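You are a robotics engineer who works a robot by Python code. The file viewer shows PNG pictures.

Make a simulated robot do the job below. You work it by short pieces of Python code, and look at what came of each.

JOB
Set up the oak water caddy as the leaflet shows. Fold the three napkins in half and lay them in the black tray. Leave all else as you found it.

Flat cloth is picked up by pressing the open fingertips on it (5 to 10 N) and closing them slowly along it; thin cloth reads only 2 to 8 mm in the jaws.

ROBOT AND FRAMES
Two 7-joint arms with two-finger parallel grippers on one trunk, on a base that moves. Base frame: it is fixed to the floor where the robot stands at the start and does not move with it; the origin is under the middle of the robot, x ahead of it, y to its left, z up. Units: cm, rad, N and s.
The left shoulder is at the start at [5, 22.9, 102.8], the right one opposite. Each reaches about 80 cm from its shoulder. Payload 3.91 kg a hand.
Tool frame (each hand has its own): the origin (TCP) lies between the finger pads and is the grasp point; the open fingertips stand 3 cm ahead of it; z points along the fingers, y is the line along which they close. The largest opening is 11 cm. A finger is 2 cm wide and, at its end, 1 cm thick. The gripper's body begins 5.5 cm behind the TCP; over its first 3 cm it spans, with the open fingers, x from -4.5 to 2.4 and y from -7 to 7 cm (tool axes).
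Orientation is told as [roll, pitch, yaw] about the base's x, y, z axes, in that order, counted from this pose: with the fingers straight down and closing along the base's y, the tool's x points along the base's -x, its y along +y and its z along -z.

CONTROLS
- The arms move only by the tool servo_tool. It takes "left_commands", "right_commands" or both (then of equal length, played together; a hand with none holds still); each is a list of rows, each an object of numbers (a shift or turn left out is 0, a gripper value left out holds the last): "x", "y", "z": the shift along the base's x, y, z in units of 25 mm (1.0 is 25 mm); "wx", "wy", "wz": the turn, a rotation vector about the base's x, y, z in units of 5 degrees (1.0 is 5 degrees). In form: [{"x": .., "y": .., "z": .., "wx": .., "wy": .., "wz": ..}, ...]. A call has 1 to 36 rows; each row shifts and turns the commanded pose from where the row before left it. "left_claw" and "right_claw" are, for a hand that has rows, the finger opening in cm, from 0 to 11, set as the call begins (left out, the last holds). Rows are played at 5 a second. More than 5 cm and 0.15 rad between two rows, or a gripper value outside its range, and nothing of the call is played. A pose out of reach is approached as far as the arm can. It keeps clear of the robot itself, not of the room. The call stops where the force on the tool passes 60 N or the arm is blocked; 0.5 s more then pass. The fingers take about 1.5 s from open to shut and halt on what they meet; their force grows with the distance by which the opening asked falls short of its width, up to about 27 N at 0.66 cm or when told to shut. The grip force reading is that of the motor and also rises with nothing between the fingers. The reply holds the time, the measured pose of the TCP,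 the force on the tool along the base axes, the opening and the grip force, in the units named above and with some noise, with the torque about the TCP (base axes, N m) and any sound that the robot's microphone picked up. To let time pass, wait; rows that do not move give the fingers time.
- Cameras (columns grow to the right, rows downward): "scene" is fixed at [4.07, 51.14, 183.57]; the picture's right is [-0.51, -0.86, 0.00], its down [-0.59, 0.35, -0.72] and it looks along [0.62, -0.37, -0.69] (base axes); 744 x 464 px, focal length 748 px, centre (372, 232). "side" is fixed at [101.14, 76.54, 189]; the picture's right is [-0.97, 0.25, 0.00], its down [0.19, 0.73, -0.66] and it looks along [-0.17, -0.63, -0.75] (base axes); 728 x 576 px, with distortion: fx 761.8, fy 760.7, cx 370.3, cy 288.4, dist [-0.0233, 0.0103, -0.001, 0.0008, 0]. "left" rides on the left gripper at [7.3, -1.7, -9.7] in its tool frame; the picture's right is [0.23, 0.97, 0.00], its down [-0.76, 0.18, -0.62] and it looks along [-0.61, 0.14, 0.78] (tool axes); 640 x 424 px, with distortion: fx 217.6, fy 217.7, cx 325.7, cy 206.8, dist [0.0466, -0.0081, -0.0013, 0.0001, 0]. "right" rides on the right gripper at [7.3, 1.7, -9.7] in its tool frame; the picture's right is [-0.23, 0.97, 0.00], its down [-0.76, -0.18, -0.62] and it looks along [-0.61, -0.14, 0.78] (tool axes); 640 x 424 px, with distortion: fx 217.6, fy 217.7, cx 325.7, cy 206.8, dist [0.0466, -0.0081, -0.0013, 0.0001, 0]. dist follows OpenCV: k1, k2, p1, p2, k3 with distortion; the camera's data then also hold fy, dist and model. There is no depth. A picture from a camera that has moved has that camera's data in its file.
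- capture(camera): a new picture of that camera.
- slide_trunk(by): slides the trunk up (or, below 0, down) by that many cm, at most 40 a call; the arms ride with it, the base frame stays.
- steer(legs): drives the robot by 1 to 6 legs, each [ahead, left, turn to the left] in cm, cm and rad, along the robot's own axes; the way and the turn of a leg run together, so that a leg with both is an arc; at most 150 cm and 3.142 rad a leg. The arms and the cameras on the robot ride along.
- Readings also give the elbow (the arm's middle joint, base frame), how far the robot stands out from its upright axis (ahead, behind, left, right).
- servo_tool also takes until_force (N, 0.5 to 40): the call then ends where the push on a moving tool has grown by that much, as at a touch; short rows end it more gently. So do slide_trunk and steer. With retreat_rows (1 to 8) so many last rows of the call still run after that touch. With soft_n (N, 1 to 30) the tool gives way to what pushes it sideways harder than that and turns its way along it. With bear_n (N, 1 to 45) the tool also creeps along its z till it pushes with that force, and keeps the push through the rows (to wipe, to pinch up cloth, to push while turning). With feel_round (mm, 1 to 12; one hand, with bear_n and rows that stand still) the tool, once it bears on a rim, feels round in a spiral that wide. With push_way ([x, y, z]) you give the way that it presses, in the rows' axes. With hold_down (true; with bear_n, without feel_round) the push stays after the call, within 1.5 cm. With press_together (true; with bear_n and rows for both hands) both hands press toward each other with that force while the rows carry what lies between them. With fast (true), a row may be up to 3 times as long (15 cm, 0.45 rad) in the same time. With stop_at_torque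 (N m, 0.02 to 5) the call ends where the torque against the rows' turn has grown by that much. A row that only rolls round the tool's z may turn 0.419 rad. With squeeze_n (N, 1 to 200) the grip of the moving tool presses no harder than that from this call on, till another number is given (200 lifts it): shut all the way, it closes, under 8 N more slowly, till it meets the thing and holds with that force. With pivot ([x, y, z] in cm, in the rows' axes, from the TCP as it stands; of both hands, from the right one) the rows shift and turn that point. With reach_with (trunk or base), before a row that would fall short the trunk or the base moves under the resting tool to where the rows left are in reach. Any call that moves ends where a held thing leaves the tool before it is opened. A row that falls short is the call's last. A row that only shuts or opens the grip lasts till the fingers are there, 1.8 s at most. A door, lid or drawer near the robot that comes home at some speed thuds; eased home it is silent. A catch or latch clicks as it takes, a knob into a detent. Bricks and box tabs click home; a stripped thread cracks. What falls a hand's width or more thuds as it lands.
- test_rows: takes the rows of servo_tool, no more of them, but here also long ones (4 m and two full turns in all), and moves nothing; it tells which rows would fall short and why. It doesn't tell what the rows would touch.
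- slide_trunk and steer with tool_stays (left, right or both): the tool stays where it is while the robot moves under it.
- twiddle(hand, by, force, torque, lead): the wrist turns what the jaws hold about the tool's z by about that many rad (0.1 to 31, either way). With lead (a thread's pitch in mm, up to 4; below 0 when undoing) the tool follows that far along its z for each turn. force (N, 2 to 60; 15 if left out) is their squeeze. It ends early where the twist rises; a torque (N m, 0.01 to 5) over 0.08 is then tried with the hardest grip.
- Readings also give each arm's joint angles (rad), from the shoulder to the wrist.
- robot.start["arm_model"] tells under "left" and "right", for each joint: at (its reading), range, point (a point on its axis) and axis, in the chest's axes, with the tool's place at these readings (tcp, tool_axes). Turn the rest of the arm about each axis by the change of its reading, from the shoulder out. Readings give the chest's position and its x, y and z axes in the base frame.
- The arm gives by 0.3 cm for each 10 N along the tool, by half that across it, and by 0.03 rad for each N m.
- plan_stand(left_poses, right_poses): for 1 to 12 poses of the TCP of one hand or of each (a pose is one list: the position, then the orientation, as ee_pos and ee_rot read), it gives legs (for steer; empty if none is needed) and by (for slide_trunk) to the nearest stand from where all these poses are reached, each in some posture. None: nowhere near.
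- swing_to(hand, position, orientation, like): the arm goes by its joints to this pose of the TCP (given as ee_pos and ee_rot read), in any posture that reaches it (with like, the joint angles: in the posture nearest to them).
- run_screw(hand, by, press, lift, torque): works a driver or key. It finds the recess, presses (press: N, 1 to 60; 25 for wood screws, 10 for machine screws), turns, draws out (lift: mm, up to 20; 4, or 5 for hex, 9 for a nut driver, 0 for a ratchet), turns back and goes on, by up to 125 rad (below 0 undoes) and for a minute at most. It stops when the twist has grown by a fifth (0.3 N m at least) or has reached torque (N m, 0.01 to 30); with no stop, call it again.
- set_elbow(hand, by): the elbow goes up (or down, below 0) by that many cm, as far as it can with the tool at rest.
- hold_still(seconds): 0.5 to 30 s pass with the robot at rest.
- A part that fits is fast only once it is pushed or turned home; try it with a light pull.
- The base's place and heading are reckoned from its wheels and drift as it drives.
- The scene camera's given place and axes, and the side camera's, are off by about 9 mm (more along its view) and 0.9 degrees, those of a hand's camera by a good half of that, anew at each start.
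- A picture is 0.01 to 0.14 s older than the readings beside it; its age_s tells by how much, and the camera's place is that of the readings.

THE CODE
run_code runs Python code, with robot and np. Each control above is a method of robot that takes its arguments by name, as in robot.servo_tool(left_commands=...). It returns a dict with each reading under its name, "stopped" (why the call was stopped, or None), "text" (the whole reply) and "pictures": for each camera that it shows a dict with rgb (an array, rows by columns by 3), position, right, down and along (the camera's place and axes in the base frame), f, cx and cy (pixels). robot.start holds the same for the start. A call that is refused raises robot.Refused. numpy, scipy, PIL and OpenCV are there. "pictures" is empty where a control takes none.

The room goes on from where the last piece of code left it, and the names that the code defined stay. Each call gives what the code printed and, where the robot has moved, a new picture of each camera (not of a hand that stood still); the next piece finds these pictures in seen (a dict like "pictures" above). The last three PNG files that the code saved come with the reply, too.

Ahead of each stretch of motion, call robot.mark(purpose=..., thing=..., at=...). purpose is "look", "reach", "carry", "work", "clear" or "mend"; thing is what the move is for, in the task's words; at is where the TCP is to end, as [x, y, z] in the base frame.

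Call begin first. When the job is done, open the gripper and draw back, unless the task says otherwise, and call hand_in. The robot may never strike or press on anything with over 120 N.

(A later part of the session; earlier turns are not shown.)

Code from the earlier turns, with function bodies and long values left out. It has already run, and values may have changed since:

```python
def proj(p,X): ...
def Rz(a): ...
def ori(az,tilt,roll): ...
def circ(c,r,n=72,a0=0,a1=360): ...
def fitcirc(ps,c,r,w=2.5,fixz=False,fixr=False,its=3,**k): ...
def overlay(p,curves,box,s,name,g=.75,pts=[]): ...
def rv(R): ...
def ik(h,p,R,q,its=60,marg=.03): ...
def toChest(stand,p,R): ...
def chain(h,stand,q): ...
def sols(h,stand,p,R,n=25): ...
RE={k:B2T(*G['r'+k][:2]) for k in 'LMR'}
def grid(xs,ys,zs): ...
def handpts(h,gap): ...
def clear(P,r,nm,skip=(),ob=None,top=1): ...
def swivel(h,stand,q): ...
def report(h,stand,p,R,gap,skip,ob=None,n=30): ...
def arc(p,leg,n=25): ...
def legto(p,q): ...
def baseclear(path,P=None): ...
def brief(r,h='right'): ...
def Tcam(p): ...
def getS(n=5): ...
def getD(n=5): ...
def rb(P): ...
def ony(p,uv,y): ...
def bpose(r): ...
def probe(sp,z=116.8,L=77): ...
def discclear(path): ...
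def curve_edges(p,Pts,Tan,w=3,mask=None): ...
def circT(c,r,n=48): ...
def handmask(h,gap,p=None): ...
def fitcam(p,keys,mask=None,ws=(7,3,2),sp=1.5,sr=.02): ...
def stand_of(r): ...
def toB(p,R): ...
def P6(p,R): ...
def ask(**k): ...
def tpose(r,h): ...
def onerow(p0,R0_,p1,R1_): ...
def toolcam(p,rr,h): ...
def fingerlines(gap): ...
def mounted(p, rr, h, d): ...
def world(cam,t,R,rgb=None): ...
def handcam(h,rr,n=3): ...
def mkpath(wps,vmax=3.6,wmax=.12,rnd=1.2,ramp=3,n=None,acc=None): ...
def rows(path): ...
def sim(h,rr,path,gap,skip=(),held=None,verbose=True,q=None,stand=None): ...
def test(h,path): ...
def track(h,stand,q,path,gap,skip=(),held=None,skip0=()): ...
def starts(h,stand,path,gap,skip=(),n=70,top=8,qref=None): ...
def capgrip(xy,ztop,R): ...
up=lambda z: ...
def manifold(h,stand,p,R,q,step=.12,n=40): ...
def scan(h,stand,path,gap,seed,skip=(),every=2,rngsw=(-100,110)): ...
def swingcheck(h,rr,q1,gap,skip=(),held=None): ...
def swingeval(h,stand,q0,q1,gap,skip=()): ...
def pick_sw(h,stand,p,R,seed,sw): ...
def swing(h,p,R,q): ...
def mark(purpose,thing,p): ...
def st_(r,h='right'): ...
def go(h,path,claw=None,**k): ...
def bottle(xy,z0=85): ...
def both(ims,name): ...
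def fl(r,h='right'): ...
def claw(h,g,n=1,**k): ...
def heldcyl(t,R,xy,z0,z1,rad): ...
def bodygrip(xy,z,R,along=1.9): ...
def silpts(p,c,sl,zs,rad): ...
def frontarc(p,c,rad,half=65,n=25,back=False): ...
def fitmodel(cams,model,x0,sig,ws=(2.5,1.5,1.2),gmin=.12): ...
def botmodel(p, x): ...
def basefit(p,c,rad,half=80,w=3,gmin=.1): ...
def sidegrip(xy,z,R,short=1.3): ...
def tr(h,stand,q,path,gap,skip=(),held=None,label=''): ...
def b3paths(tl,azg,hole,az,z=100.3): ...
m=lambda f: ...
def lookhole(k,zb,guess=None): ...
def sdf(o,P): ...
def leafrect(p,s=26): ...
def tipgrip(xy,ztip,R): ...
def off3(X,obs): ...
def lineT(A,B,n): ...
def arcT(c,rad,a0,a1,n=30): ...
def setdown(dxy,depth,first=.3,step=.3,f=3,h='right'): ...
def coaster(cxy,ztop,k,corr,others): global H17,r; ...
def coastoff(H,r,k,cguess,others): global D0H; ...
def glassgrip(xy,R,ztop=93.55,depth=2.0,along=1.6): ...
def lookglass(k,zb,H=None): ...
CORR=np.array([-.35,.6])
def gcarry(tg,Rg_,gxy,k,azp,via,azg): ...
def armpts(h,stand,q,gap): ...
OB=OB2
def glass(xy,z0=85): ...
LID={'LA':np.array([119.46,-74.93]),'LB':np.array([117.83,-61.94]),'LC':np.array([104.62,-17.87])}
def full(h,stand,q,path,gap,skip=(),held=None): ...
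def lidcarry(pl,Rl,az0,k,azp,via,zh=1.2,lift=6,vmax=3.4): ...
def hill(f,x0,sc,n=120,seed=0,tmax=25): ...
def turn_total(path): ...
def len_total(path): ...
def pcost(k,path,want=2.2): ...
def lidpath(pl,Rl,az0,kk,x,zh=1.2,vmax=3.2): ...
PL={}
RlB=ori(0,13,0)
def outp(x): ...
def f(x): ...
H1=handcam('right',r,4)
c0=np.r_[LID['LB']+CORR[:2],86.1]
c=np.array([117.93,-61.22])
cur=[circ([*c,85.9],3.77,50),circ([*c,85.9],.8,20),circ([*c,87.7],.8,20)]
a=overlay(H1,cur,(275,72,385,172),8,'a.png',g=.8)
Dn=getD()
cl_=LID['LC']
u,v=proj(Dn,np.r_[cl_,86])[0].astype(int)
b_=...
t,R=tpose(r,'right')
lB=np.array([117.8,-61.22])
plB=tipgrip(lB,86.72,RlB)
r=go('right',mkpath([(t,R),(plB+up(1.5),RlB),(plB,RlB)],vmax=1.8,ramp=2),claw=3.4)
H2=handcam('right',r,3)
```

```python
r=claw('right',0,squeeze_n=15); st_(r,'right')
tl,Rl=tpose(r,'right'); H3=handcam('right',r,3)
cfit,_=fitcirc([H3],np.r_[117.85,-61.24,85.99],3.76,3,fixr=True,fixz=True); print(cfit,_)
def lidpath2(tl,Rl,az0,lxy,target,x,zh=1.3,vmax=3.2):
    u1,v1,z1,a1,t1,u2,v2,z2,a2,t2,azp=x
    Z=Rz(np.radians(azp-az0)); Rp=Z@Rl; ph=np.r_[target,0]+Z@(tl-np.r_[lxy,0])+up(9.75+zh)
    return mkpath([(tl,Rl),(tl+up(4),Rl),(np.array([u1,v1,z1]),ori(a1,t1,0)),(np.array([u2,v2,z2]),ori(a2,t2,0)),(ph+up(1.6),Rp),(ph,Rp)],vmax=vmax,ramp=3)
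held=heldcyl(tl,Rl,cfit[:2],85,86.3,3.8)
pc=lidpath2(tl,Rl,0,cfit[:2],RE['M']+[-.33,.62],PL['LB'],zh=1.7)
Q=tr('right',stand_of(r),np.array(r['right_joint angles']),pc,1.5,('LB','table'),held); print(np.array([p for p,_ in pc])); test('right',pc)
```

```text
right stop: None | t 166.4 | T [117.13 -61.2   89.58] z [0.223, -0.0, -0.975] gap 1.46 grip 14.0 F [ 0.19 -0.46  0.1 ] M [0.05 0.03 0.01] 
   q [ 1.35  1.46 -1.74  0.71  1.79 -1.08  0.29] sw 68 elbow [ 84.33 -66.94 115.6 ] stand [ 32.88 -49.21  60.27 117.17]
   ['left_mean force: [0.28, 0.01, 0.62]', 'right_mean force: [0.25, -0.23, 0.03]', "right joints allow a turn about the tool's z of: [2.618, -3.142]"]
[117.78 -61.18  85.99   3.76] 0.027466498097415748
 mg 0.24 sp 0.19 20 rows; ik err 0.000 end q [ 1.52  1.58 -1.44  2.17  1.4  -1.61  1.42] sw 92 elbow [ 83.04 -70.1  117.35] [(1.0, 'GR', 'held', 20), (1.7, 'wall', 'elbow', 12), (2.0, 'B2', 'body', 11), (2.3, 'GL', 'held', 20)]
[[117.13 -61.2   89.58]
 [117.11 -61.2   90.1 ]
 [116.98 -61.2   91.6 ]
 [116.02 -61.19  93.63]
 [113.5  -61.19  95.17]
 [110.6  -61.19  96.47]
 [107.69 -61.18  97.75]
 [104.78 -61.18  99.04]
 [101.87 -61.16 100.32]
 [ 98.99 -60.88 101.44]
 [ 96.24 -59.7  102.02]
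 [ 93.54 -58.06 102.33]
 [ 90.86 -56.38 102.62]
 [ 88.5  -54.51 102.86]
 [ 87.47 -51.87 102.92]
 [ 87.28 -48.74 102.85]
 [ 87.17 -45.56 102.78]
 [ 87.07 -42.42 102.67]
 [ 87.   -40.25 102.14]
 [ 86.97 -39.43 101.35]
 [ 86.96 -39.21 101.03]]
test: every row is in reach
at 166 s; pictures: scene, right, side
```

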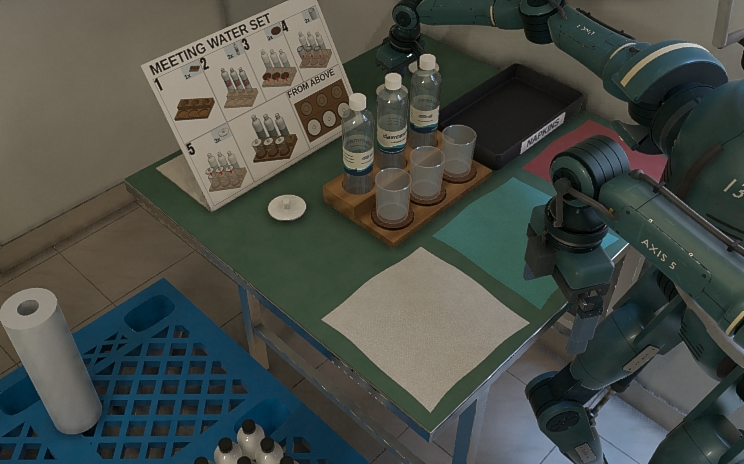

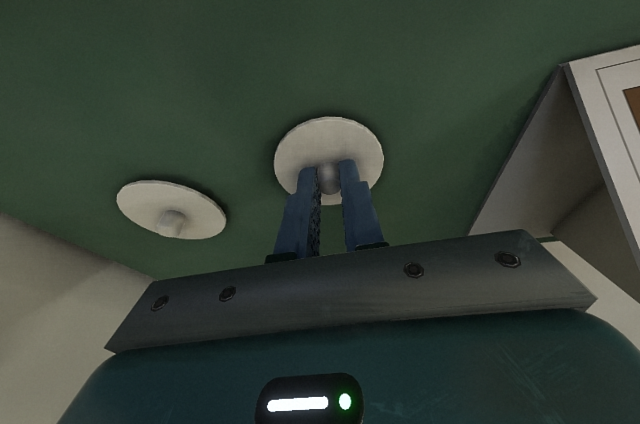

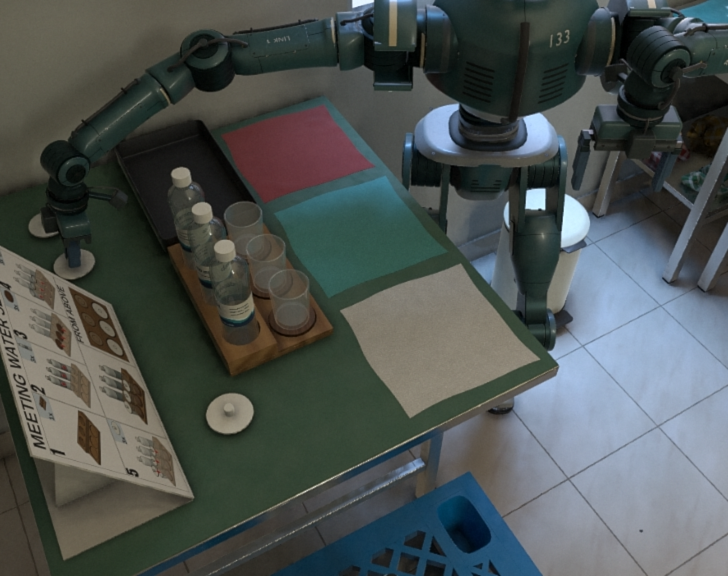

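```python
Dn,Sn=getD(),getS(); RIM={}
for k_ in 'LMR':
    x_,e_=fitcirc([Dn,Sn],np.r_[RE[k_],95.45],3.33,2.0); x2,e2=fitcirc([Dn,Sn],np.r_[RE[k_],95.45],3.33,2.0,fixz=True); print(k_,RE[k_],x_,e_,x2,e2); RIM[k_]=x2[:2]
cur=[circ([*RIM[k_],95.45],3.33,50) for k_ in 'LMR']
both([overlay(Dn,cur,(215,192,325,315),7,'b.png',g=.6),overlay(Sn,cur,(368,115,485,238),7,'b.png',g=.6)],'b.png')
```

```text
L [ 87.93 -30.14] [ 87.91 -29.88  95.86   3.25] 0.054760367554276435 [ 87.98 -30.12  95.45   3.45] 0.053864676785363
M [ 87.93 -39.67] [ 87.94 -39.44  95.76   3.26] 0.034899718172852534 [ 88.16 -39.74  95.45   3.28] 0.07330718632404554
R [ 87.92 -49.15] [ 88.07 -49.07  95.75   3.31] 0.03939269244799881 [ 88.06 -49.39  95.45   3.32] 0.06421734313761629
at 166 s; pictures: b.png
```

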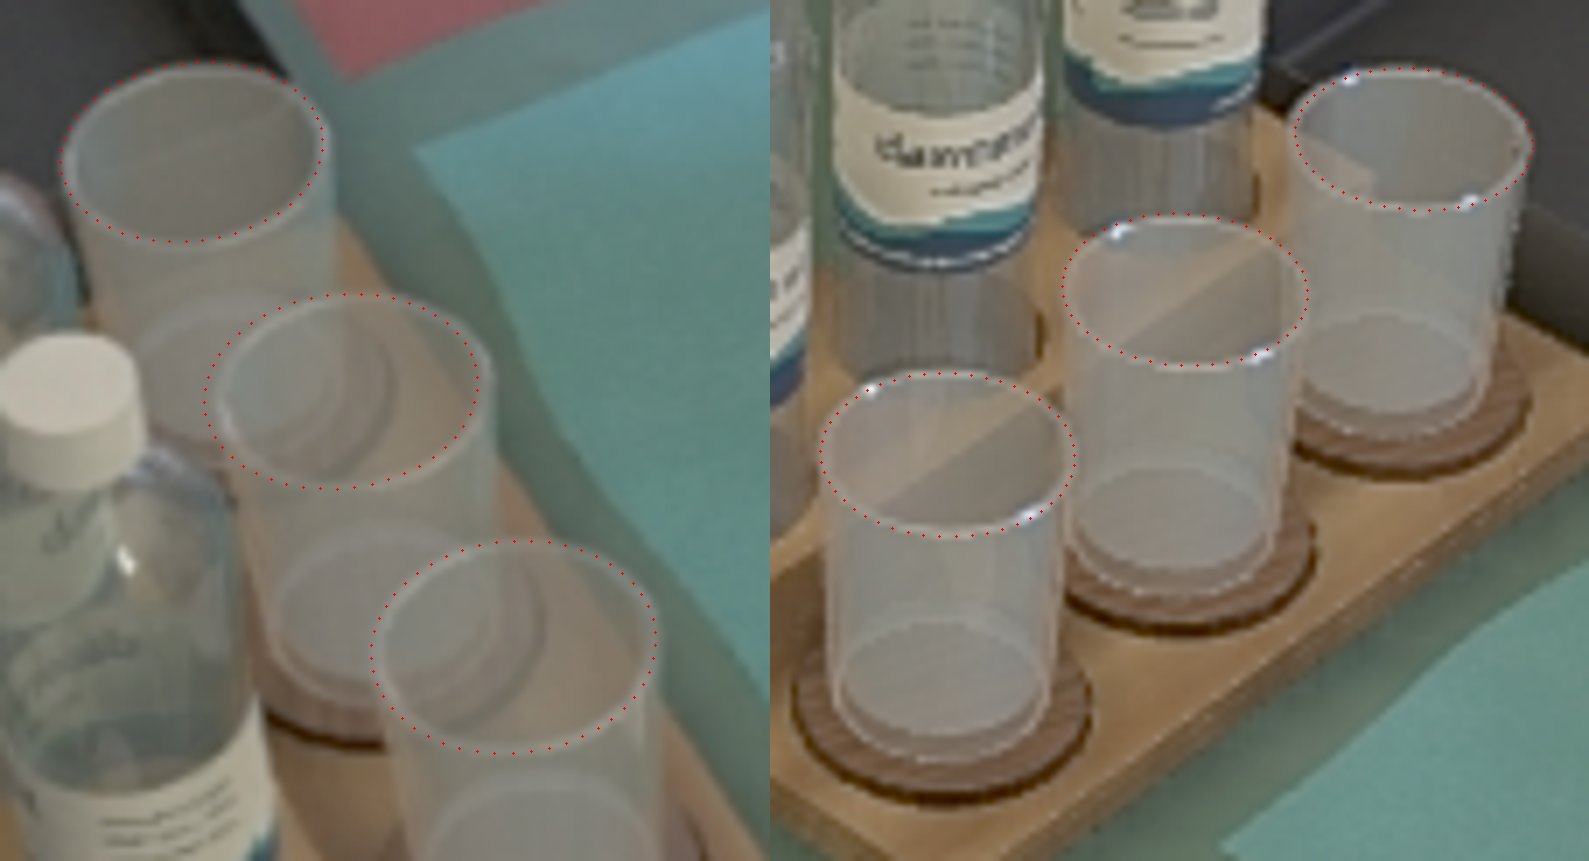

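```python
from scipy.ndimage import map_coordinates, gaussian_filter
from scipy.optimize import minimize
def ridgefit(cams,c,rad,d=.28,fixz=False,fixr=False,arc=None):
    G=[np.minimum(np.asarray(p['rgb'],float).mean(2),np.inf)**.6 for p in cams]
    def sc(x):
        z=c[2] if fixz else x[2]; rr=rad if fixr else x[3]; s=0
        for p,g in zip(cams,G):
            f=lambda r_:map_coordinates(g,proj(p,circ([x[0],x[1],z],r_,120))[:,::-1].T,order=3,mode='nearest',prefilter=False)
            a,b,c_=f(rr-d),f(rr),f(rr+d); s+=np.mean(np.tanh((2*b-a-c_)/1.5))
        return -s+((x[2]-z)**2+(x[3]-rr)**2)
    s=minimize(sc,np.r_[c,rad],method='Nelder-Mead',options=dict(initial_simplex=np.r_[c,rad]+np.r_[np.zeros((1,4)),np.eye(4)*.12],xatol=.003,fatol=1e-5)); return s.x,-s.fun
RIM={}
for k_ in 'LMR':
    x_,e_=ridgefit([Dn,Sn],np.r_[RE[k_],95.6],3.33); RIM[k_]=x_; print(k_,RE[k_],x_,e_,ridgefit([Dn],np.r_[RE[k_],95.55],3.33,fixz=True)[0],ridgefit([Sn],np.r_[RE[k_],95.55],3.33,fixz=True)[0])
cur=[circ(RIM[k_][:3],RIM[k_][3],50) for k_ in 'LMR']
both([overlay(Dn,cur,(215,192,325,315),7,'b.png',g=.6),overlay(Sn,cur,(368,115,485,238),7,'b.png',g=.6)],'b.png')
```

```text
L [ 87.93 -30.14] [ 87.95 -30.03  95.54   3.24] 1.8018082530428043 [ 87.96 -29.98  95.55   3.23] [ 87.95 -30.08  95.55   3.24]
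M [ 87.93 -39.67] [ 87.92 -39.5   95.52   3.24] 1.7223325935811449 [ 87.93 -39.43  95.55   3.24] [ 87.91 -39.52  95.55   3.24]
R [ 87.92 -49.15] [ 88.09 -49.08  95.53   3.25] 1.849789091919658 [ 88.08 -49.01  95.55   3.25] [ 88.07 -49.1   95.55   3.25]
at 166 s; pictures: b.png
```

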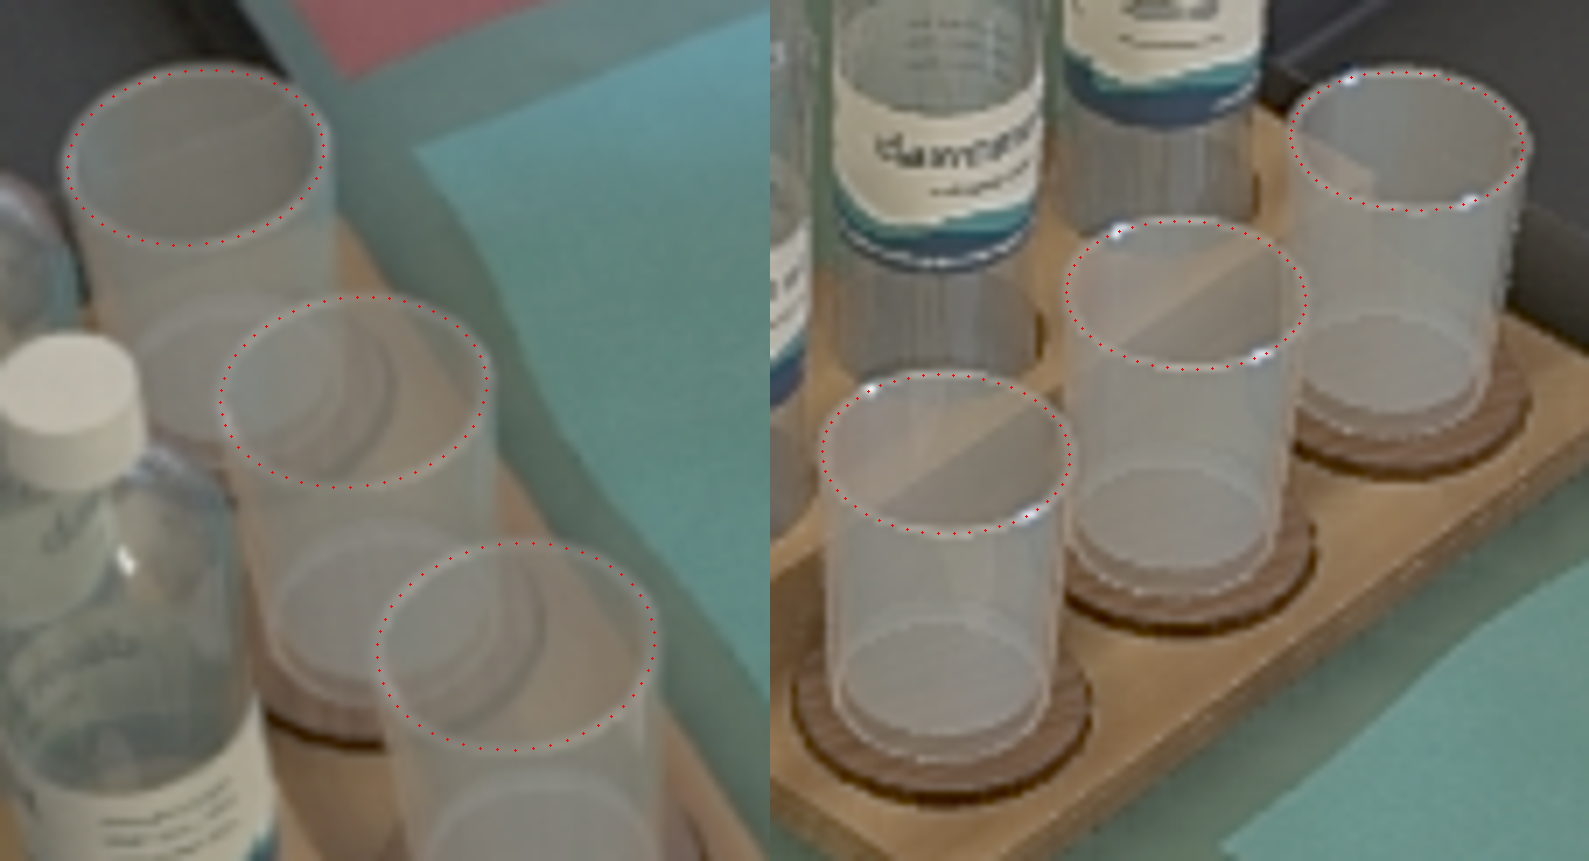

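```python
pc=lidpath2(tl,Rl,0,cfit[:2],RIM['M'][:2]+[-.33,.62],PL['LB'],zh=1.7)
mark('carry','lid',pc[-1][0]-up(1.6))
r=go('right',pc); st_(r,'right')
def looklid(k_,zd,h='right'):
    Dn,Sn=getD(),getS(); c=np.r_[RIM[k_][:2],96]; u,v=proj(Dn,c)[0].astype(int); u2,v2=proj(Sn,c)[0].astype(int)
    x_,e_=fitcirc([Dn,Sn],np.r_[RIM[k_][:2],zd],3.76,2.5,fixr=True); print('lid',x_,e_,'off from rim',x_[:2]-RIM[k_][:2])
    cur=[circ(RIM[k_][:3],3.24,40),circ(x_[:3],3.76,60)]
    both([overlay(Dn,cur,(u-36,v-44,u+36,v+32),10,'b.png',g=.6),overlay(Sn,cur,(u2-36,v2-44,u2+36,v2+32),10,'b.png',g=.6)],'b.png'); return x_,Dn,Sn
x_,Dn,Sn=looklid('M',97.4)
```

```text
right stop: stopped in row 7 (right hand): the held thing left the tool; the commanded pose is now the measured one | t 168.2 | T [107.12 -61.16  98.04] z [0.17, 0.01, -0.985] gap 0.0 grip 12.2 F [ 0.34  0.12 -0.2 ] M [-0.02  0.04  0.  ] 
   q [ 1.63  1.85 -1.62  1.42  1.46 -1.43  0.55] sw 90 elbow [ 78.19 -77.12 116.61] stand [ 32.91 -49.2   60.27 117.16]
   ["right joints allow a turn about the tool's z of: [2.443, -3.491]"]
lid [ 87.91 -39.35  98.3    3.76] 0.09816061337117743 off from rim [-0.01  0.16]
at 168 s; pictures: scene, right, side, b.png
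```

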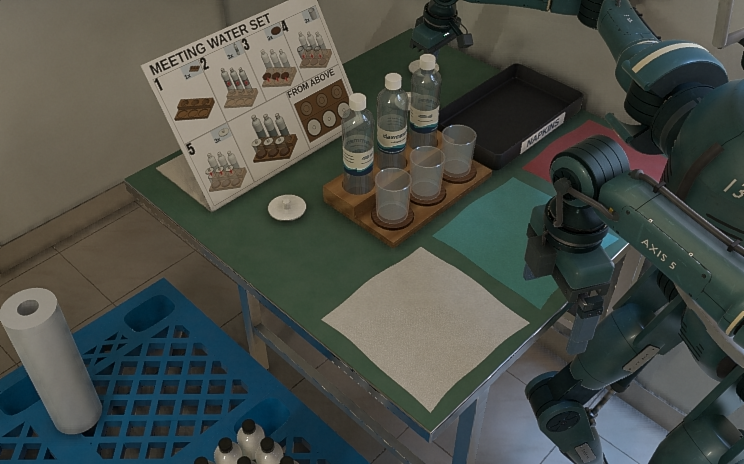

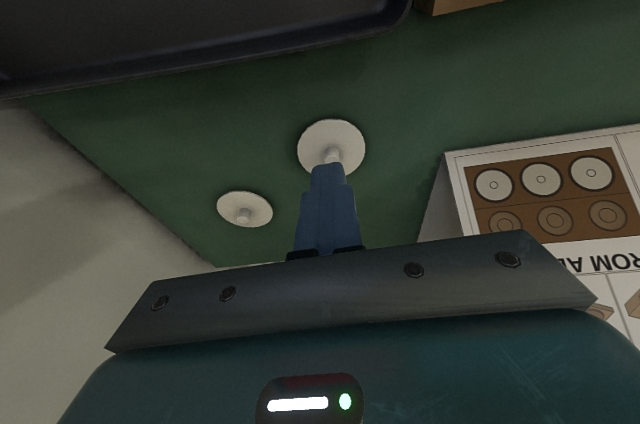

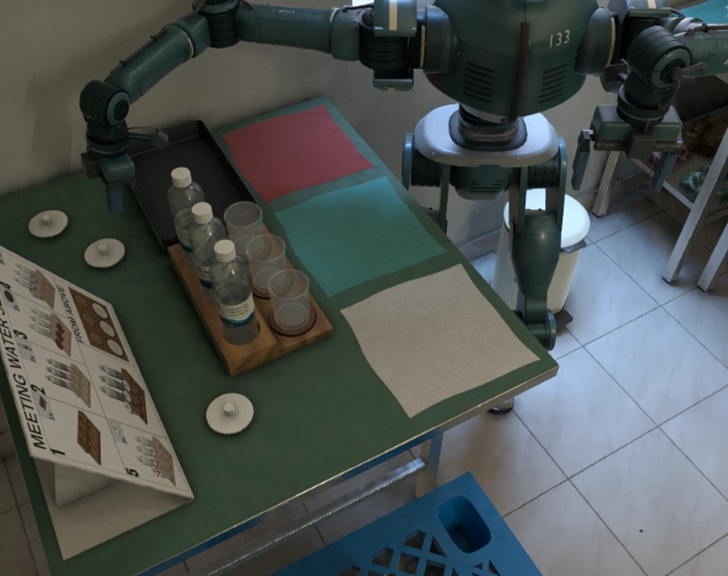

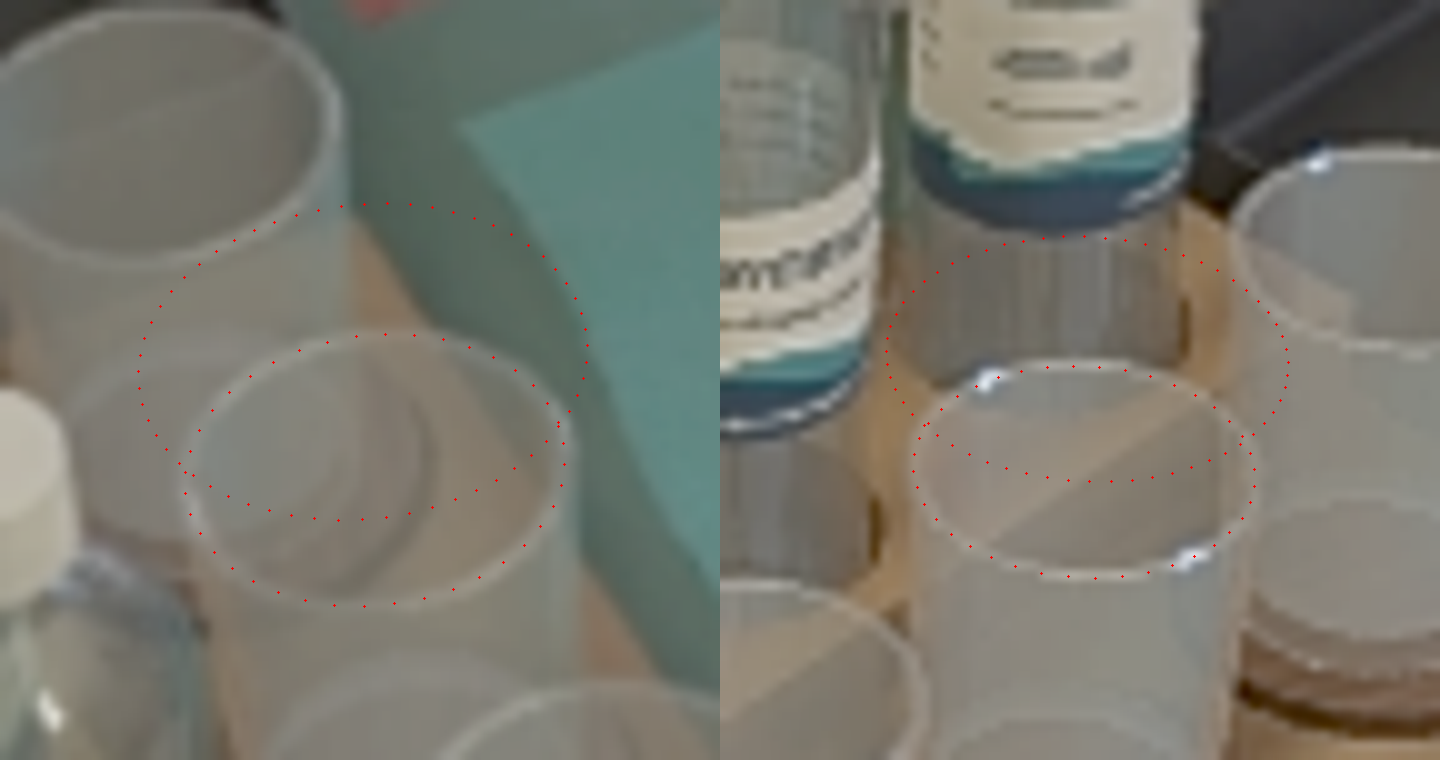

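```python
print(r['text'])
H4=handcam('right',r,4)
a=overlay(H3,[],(275,105,385,235),7,'a.png',g=.55); b_=overlay(H4,[],(275,105,385,235),7,'b.png',g=.55); both([a,b_],'a.png')
print(fitcirc([H4],np.r_[112,-62,86],3.76,14,fixr=True,fixz=True))
t,R=tpose(r,'right'); u,v=proj(Dn,t)[0].astype(int)
overlay(Dn,fl(r),(u-30,v-45,u+30,v+35),11,'c.png',g=.5);
```

```text
clock: 168.2
left_ee_pos: [43.62, 2.18, 116.76]
left_ee_rot: [-0.007, 0.005, 1.306]
left_force: [0.3, 0.0, 0.6]
left_ft_torque: [0.0, 0.03, -0.01]
left_finger_gap: 11.02
left_grasp_force: 0.0
left_joint angles: [2.124, 0.597, -1.651, 1.791, 2.075, -1.691, 1.208]
left_elbow: [14.2, -2.41, 131.01]
right_ee_pos: [119.02, -32.39, 98.04]
right_ee_rot: [-0.002, -0.171, 0.325]
right_force: [0.3, 0.2, -0.2]
right_ft_torque: [-0.03, 0.03, 0.0]
right_finger_gap: 0.0
right_grasp_force: 12.2
right_joint angles: [1.63, 1.854, -1.62, 1.419, 1.463, -1.431, 0.552]
right_elbow: [95.01, -55.09, 116.61]
right joints allow a turn about the tool's z of: [2.443, -3.491]
trunk travel left (down, up): [-39.1, 11.2]
robot x, y, heading: [43.71, -39.19, 1.305]
stands out: [44.0, 30.0, 45.0, 75.0]
chest position: [44.18, -39.39, 117.16]
chest axes: [[0.2627, 0.9649, -0.0003], [-0.9649, 0.2627, 0.0003], [0.0003, 0.0002, 1.0]]
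stops so far: 3
stopped in row 7 (right hand): the held thing left the tool; the commanded pose is now the measured one
(array([111.95, -61.07,  86.  ,   3.76]), np.float64(0.019096340877002474))
at 168 s; pictures: b.png, a.png, c.png
```

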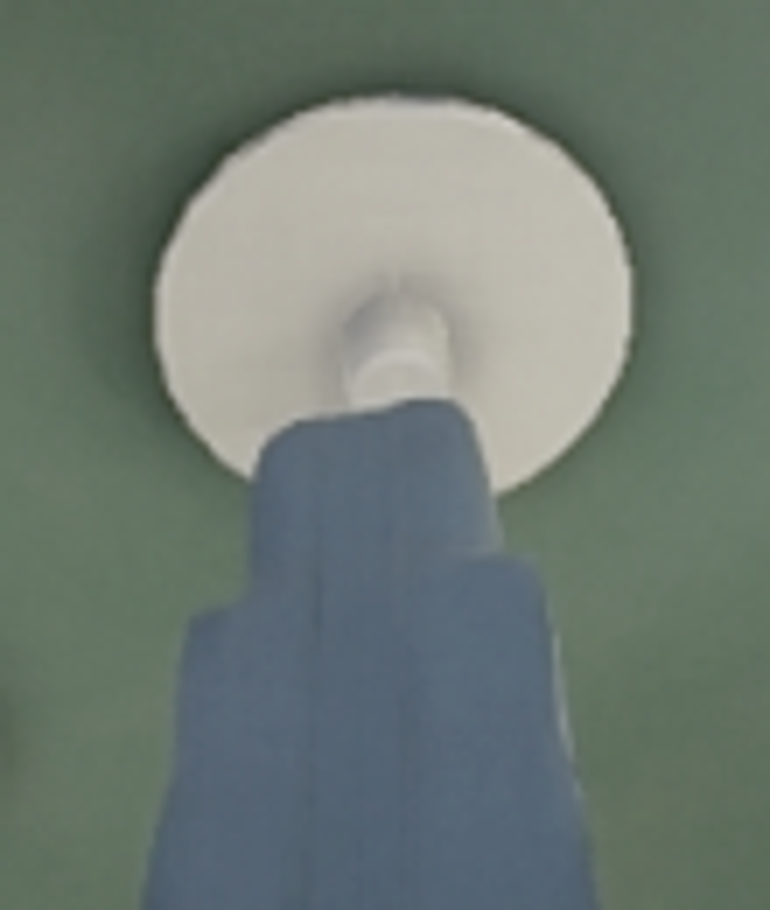

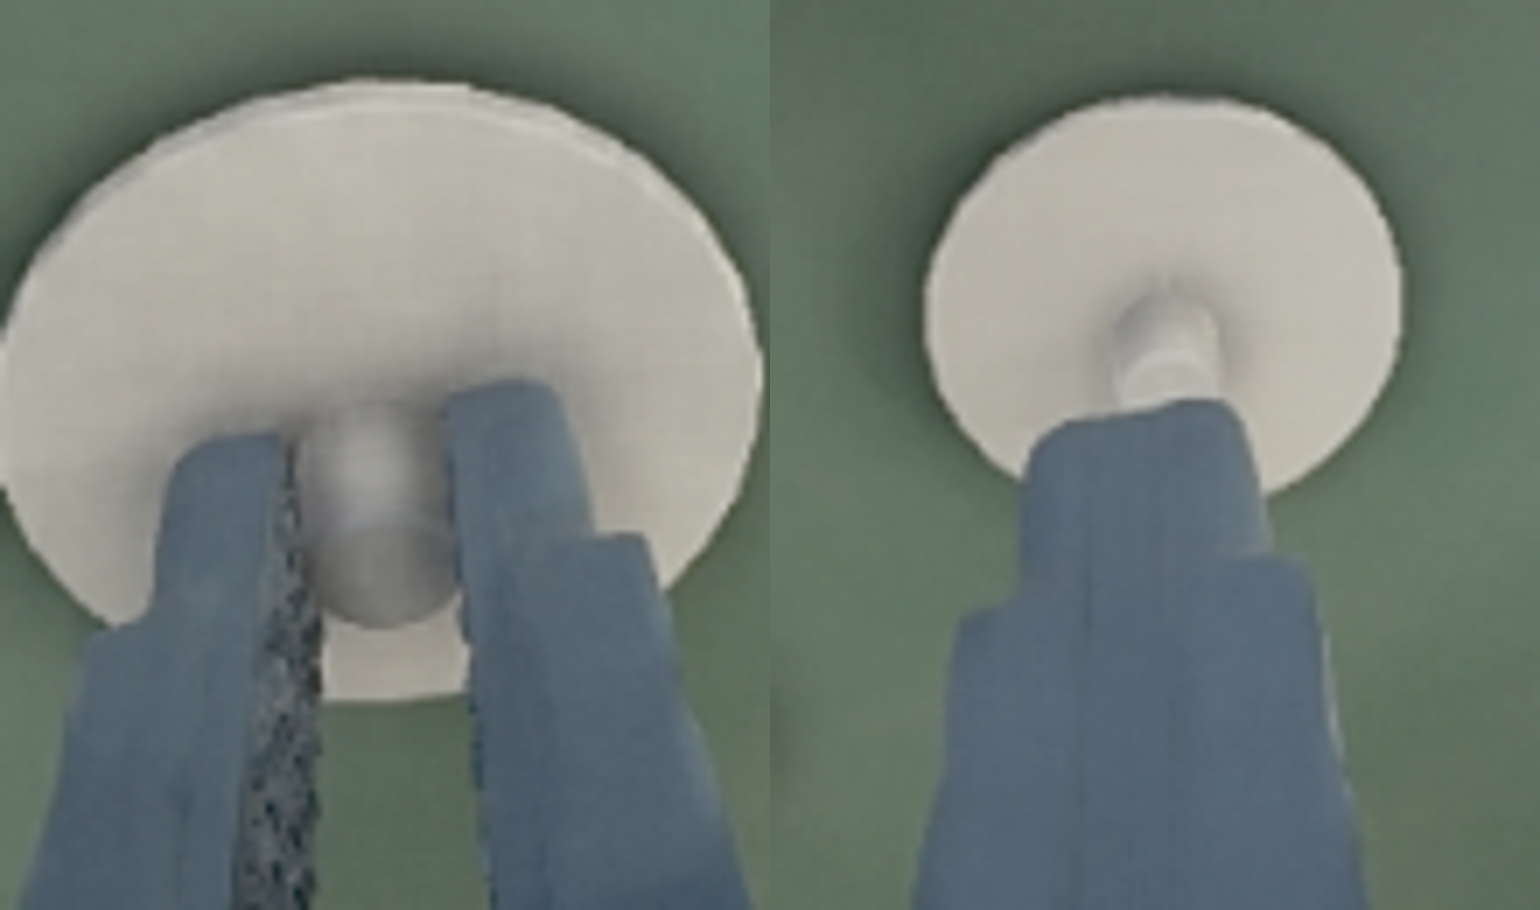

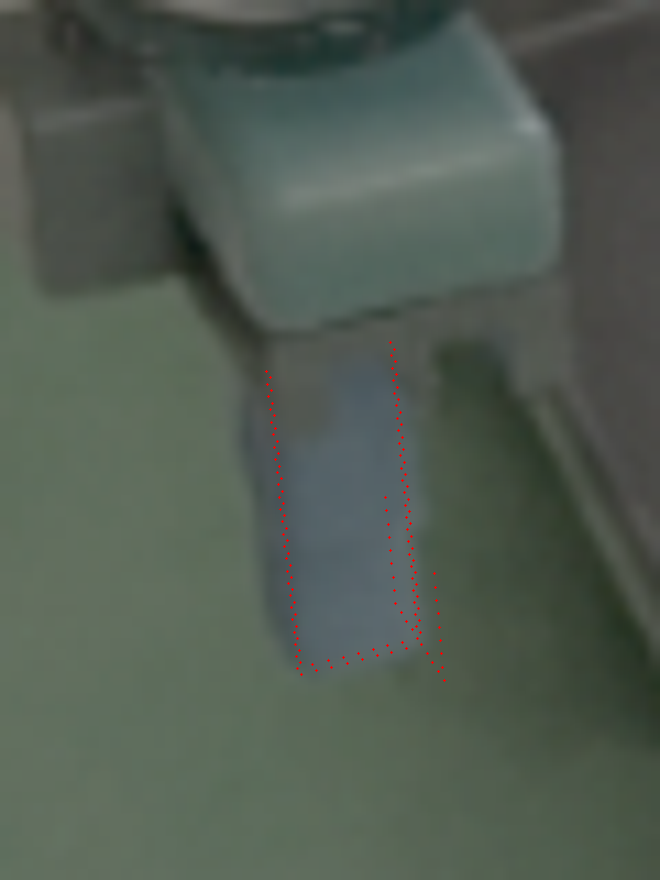

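```python
t,R=tpose(r,'right'); stand=stand_of(r); q0=np.array(r['right_joint angles'])
cB,_=fitcirc([H4],np.r_[111.95,-61.07,86],3.76,3,fixr=True,fixz=True); print(cB,fitcirc([Dn],np.r_[112,-61.7,86],3.76,3,fixr=True,fixz=True))
lB=cB[:2]; OB['LB']=('cyl',112,-61.7,3.8,85,87.8)
for az,tilt in [(15,0),(15,4),(25,0),(5,4)]:
    RlB=ori(az,tilt,0); plB=tipgrip(lB,85.38+np.sin(np.radians(tilt)),RlB)
    pd=mkpath([(t,R),(plB+up(5),RlB),(plB,RlB)],vmax=2.2,ramp=2)
    Q=tr('right',stand,q0,pd,9.5,('LB','table'),label=str((az,tilt)))
```

```text
[111.95 -61.07  86.     3.76] (array([112.01, -61.83,  86.  ,   3.76]), np.float64(0.04218659395036907))
(15, 0) mg 0.58 sp 0.16 8 rows; ik err 0.000 end q [ 1.45  1.5  -1.88  0.8   1.87 -1.26  0.05] sw 67 elbow [ 84.   -68.   116.05] [(4.7, 'LA', 'finger', 7), (5.6, 'B2', 'body', 0), (6.6, 'leaf', 'finger', 8), (6.8, 'wall', 'elbow', 0)]
(15, 4) mg 0.58 sp 0.12 8 rows; ik err 0.000 end q [ 1.5   1.57 -1.9   0.93  1.81 -1.18  0.11] sw 69 elbow [ 83.08 -70.04 116.38] [(4.7, 'LA', 'finger', 8), (5.6, 'B2', 'body', 0), (6.7, 'leaf', 'finger', 8), (6.8, 'wall', 'elbow', 0)]
(25, 0) mg 0.58 sp 0.17 8 rows; ik err 0.000 end q [ 1.45  1.5  -1.88  0.8   1.88 -1.26 -0.13] sw 67 elbow [ 84.   -67.99 116.05] [(4.6, 'LA', 'finger', 7), (5.6, 'B2', 'body', 0), (6.7, 'tray', 'finger', 6), (6.8, 'wall', 'elbow', 0)]
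(5, 4) mg 0.58 sp 0.12 8 rows; ik err 0.000 end q [ 1.5   1.57 -1.9   0.94  1.79 -1.18  0.3 ] sw 69 elbow [ 83.11 -70.   116.38] [(5.2, 'LA', 'finger', 7), (5.6, 'B2', 'body', 0), (6.1, 'leaf', 'finger', 8), (6.8, 'wall', 'elbow', 0)]
at 168 s; pictures: none, as the robot has not moved
```

```python
RlB=ori(15,0,0); plB=tipgrip(lB,85.38,RlB)
mark('mend','lid',plB)
r=go('right',mkpath([(t,R),(plB+up(5.5)+[-1,0,0],RlB),(plB+up(4),RlB)],vmax=1.6,ramp=2),claw=9.2); st_(r,'right')
if r['right_finger_gap']>8.3:
    t,R=tpose(r,'right'); r=go('right',mkpath([(t,R),(plB,RlB)],vmax=1.6,ramp=2)); st_(r,'right')
    H2=handcam('right',r,3); print(fitcirc([H4,H2],np.r_[lB,86.0],3.75,4))
    overlay(H2,[circ([*lB,86.0],3.76,50)]+fl(r),(225,85,435,235),5,'a.png',g=.7)
```

```text
right stop: None | t 169.9 | T [111.93 -61.06  92.4 ] z [0.001, 0.004, -1.0] gap 9.15 grip 0.1 F [ 0.   0.  -0.1] M [ 0.01 -0.   -0.01] 
   q [ 1.52  1.55 -1.77  0.85  1.74 -1.38  0.09] sw 77 elbow [ 83.41 -69.2  116.59] stand [ 32.88 -49.21  60.27 117.17]
   ["right joints allow a turn about the tool's z of: [2.793, -2.967]"]
right stop: None | t 171.2 | T [111.99 -61.05  88.37] z [-0.005, -0.001, -1.0] gap 9.15 grip 0.0 F [ 0.51 -0.44  0.2 ] M [ 0.07  0.06 -0.01] 
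   q [ 1.4   1.49 -1.83  0.79  1.87 -1.27  0.04] sw 67 elbow [ 84.01 -67.79 115.92] stand [ 32.88 -49.21  60.27 117.17]
   ["right joints allow a turn about the tool's z of: [2.967, -2.967]"]
(array([112.38, -61.19,  85.36,   3.92]), np.float64(0.023527157369275277))
at 171 s; pictures: scene, right, side, a.png
```

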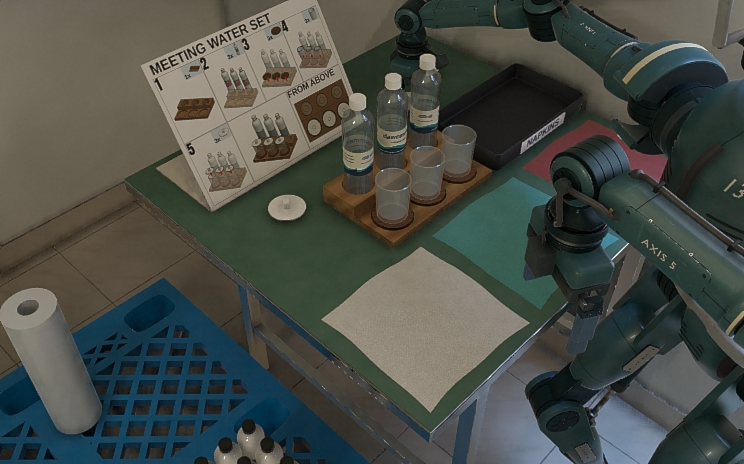

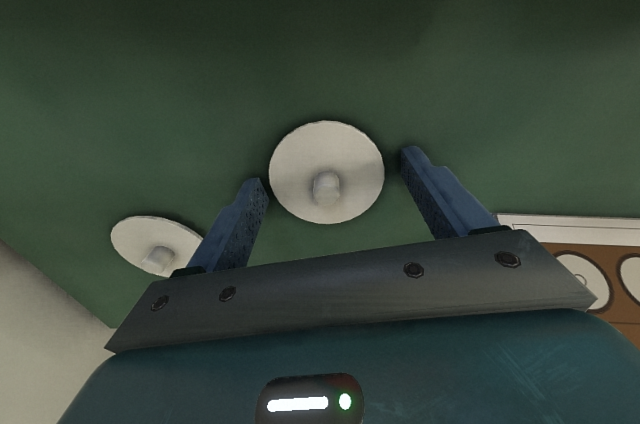

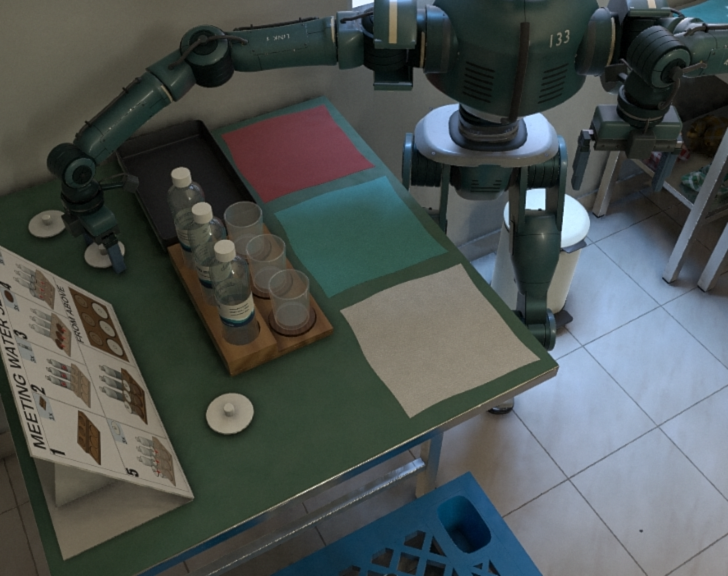

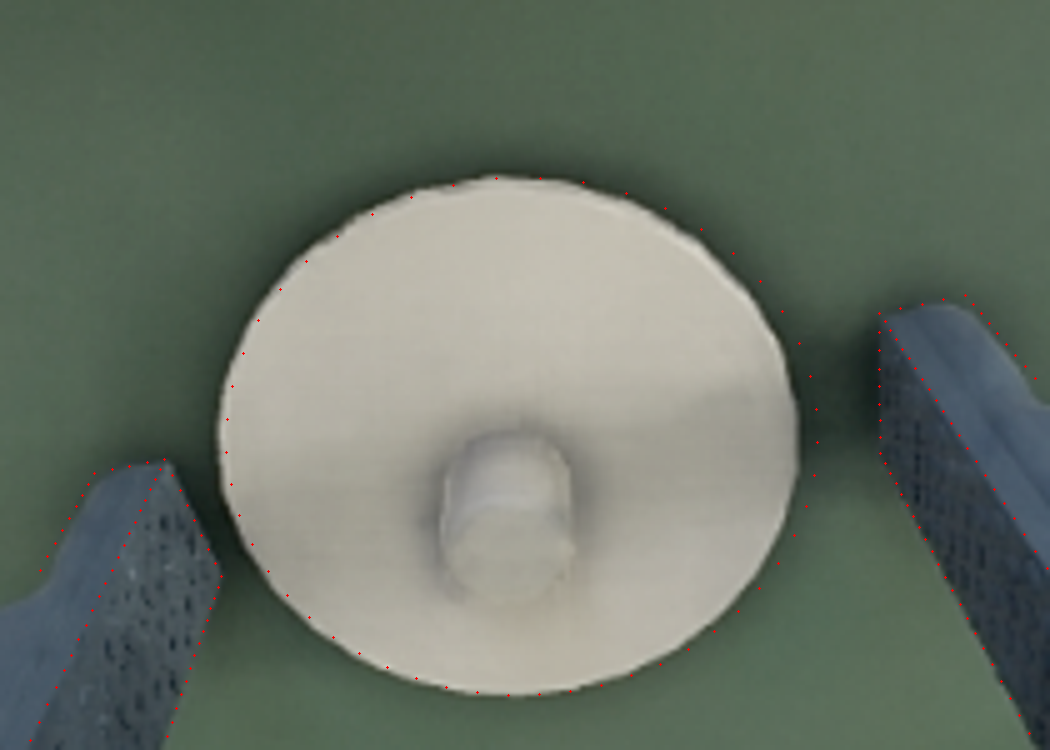

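```python
c2,e=fitcirc([H2],np.r_[lB,86.0],3.76,4,fixr=True); print(c2,e)
if c2[2]>85.7:
    r=claw('right',0,squeeze_n=10); st_(r,'right')
    tl,Rl=tpose(r,'right'); H3=handcam('right',r,3)
    c3,e=fitcirc([H3],np.r_[lB,86.0],r['right_finger_gap']/2+.03,4,fixr=True); print(c3,e,'in tool',(c3[:3]-tl)@Rl)
```

```text
[112.04 -61.23  85.89   3.76] 0.018323669650084584
right stop: None | t 173.3 | T [111.99 -61.07  88.38] z [-0.0, -0.007, -1.0] gap 7.31 grip 7.6 F [ 0.24 -0.27  0.1 ] M [0.03 0.03 0.  ] 
   q [ 1.4   1.49 -1.83  0.8   1.86 -1.26  0.05] sw 67 elbow [ 83.99 -67.88 115.91] stand [ 32.88 -49.21  60.27 117.17]
   ['left_mean force: [0.26, -0.09, 0.73]', 'right_mean force: [0.19, -0.06, 0.13]', "right joints allow a turn about the tool's z of: [2.967, -2.967]"]
[111.84 -61.09  86.14   3.68] 0.021235062481355326 in tool [0.14 0.04 2.24]
at 173 s; pictures: scene, right, side
```

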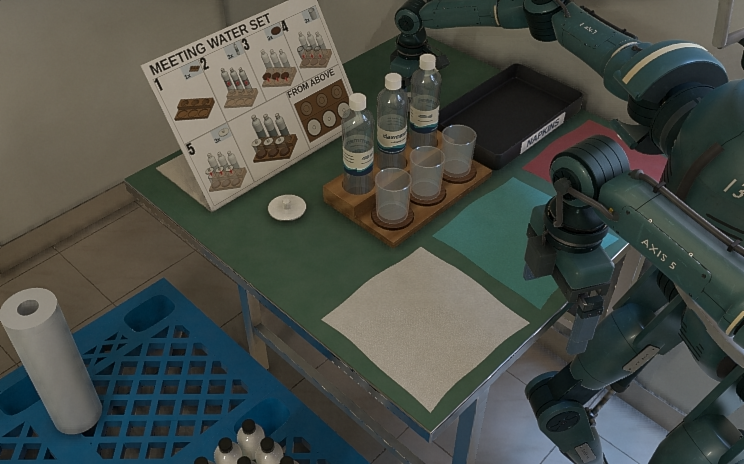

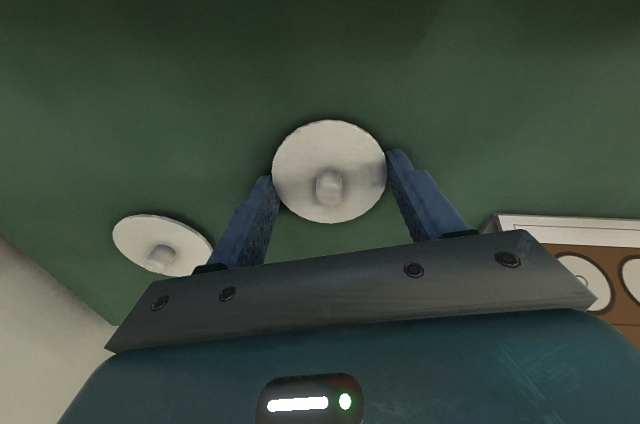

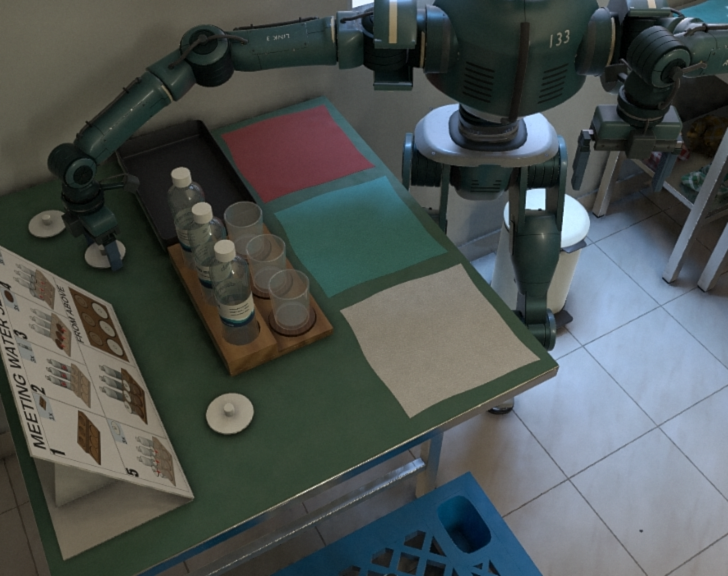

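```python
def intool(H,h,rr,guess,rad=3.73):
    t,R=tpose(rr,h); c,e=fitcirc([H],t+R@guess,rad,4,fixr=True); return (c[:3]-t)@R,e
print(intool(H3,'right',r,np.array([0,0,2.3])))
mark('carry','lid',np.r_[RIM['M'][:2],98.4])
r=go('right',mkpath([(tl,Rl),(tl+up(2.5),Rl)],vmax=1.2,ramp=2)); st_(r,'right')
H5=handcam('right',r,3); print(intool(H5,'right',r,np.array([0,0,2.3])))
```

```text
(array([0.05, 0.02, 2.38]), np.float64(0.02133199898905199))
right stop: None | t 174.6 | T [112.01 -61.06  90.88] z [-0.0, -0.007, -1.0] gap 7.31 grip 7.5 F [ 0.53 -0.34 -0.6 ] M [ 0.04  0.06 -0.01] 
   q [ 1.46  1.52 -1.77  0.83  1.77 -1.34  0.07] sw 73 elbow [ 83.68 -68.64 116.41] stand [ 32.88 -49.21  60.27 117.17]
   ["right joints allow a turn about the tool's z of: [2.793, -2.967]"]
(array([0.06, 0.02, 2.39]), np.float64(0.02092164813884656))
at 175 s; pictures: scene, right, side
```

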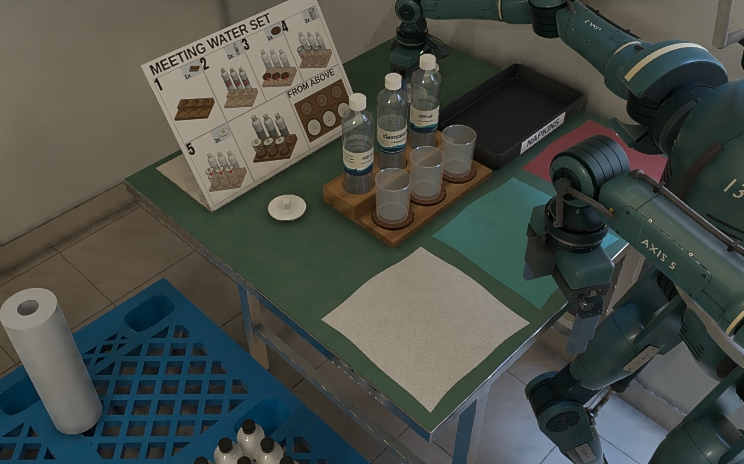

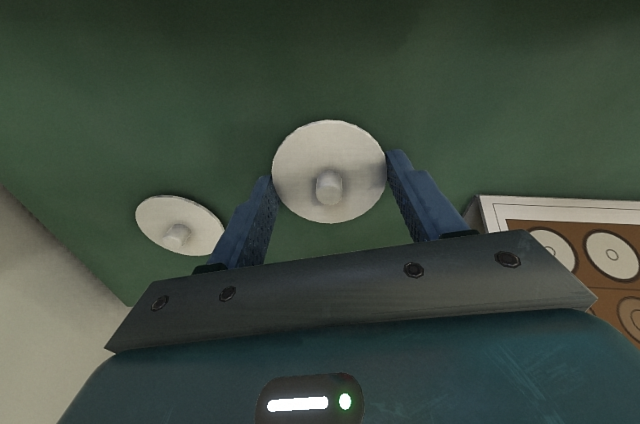

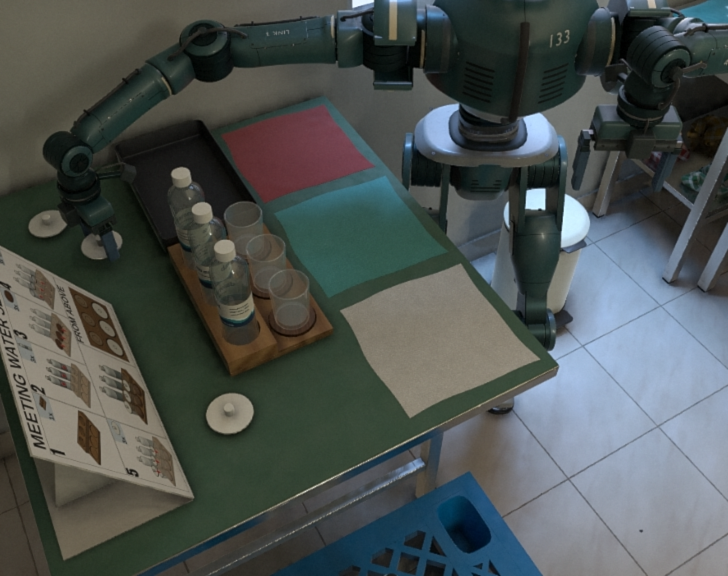

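```python
t,R=tpose(r,'right'); stand=stand_of(r); q0=np.array(r['right_joint angles'])
OB['LB']=('cyl',200,200,1,0,1)
lo=np.array([.05,.02,2.38])   # disc middle in tool
held=heldcyl(tl,Rl,(tl+Rl@lo)[:2],85.05,86.3,3.8)
def lidp(t,R,az0,lo,target,x,zd=97.6,vmax=3.0,first=2):
    u1,v1,z1,a1,t1,u2,v2,z2,a2,t2,azp=x
    Rp=Rz(np.radians(azp-az0))@R; ph=np.r_[target,zd]-Rp@lo
    return mkpath([(t,R),(t+up(first),R),(np.array([u1,v1,z1]),ori(a1,t1,0)),(np.array([u2,v2,z2]),ori(a2,t2,0)),(ph+up(1.6),Rp),(ph,Rp)],vmax=vmax,ramp=3)
tgt=RIM['M'][:2]+[-.33,.62]
def f(x):
    x=x.copy(); x[4]=x[9]=0; x[10]=np.clip(x[10],25,45)
    p=lidp(t,R,15,lo,tgt,x); return pcost(full('right',stand,q0,p[1:-2],7.3,skip=('table',),held=held),p,2.0)
x,b=hill(f,[98.5,-61.5,99,25,0,87,-55,101.5,30,0,30],np.array([1.5,1,1.5,8,0,1.2,1.2,.8,8,0,5]),150,tmax=40)
x[4]=x[9]=0; x[10]=np.clip(x[10],25,45); pc=lidp(t,R,15,lo,tgt,x); print(x,b)
Q=tr('right',stand,q0,pc,7.3,('table',),held); print(np.array([p for p,_ in pc])); test('right',pc)
```

```text
[ 99.53 -63.25 100.68  20.12   0.    85.89 -51.28 101.7   24.55   0.    25.  ] 1.0030865303758916
 mg 0.31 sp 0.17 20 rows; ik err 0.000 end q [ 1.58  1.52 -1.52  1.98  1.59 -1.63  1.07] sw 91 elbow [ 83.78 -68.51 117.3 ] [(1.1, 'GR', 'held', 20), (1.2, 'B1', 'body', 20), (2.0, 'B2', 'body', 9), (2.2, 'GL', 'held', 20)]
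[[112.01 -61.06  90.88]
 [111.9  -61.08  91.3 ]
 [111.44 -61.16  92.49]
 [109.98 -61.42  94.07]
 [107.62 -61.83  95.62]
 [105.19 -62.26  97.14]
 [102.77 -62.67  98.65]
 [100.37 -62.84 100.02]
 [ 98.09 -61.87 100.73]
 [ 95.91 -60.07 100.95]
 [ 93.74 -58.17 101.11]
 [ 91.57 -56.26 101.28]
 [ 89.4  -54.35 101.44]
 [ 87.36 -52.4  101.59]
 [ 86.31 -50.07 101.67]
 [ 86.46 -47.3  101.66]
 [ 86.85 -44.44 101.63]
 [ 87.25 -41.62 101.56]
 [ 87.52 -39.73 101.04]
 [ 87.62 -39.04 100.28]
 [ 87.64 -38.86  99.98]]
test: every row is in reach
at 175 s; pictures: scene, side
```

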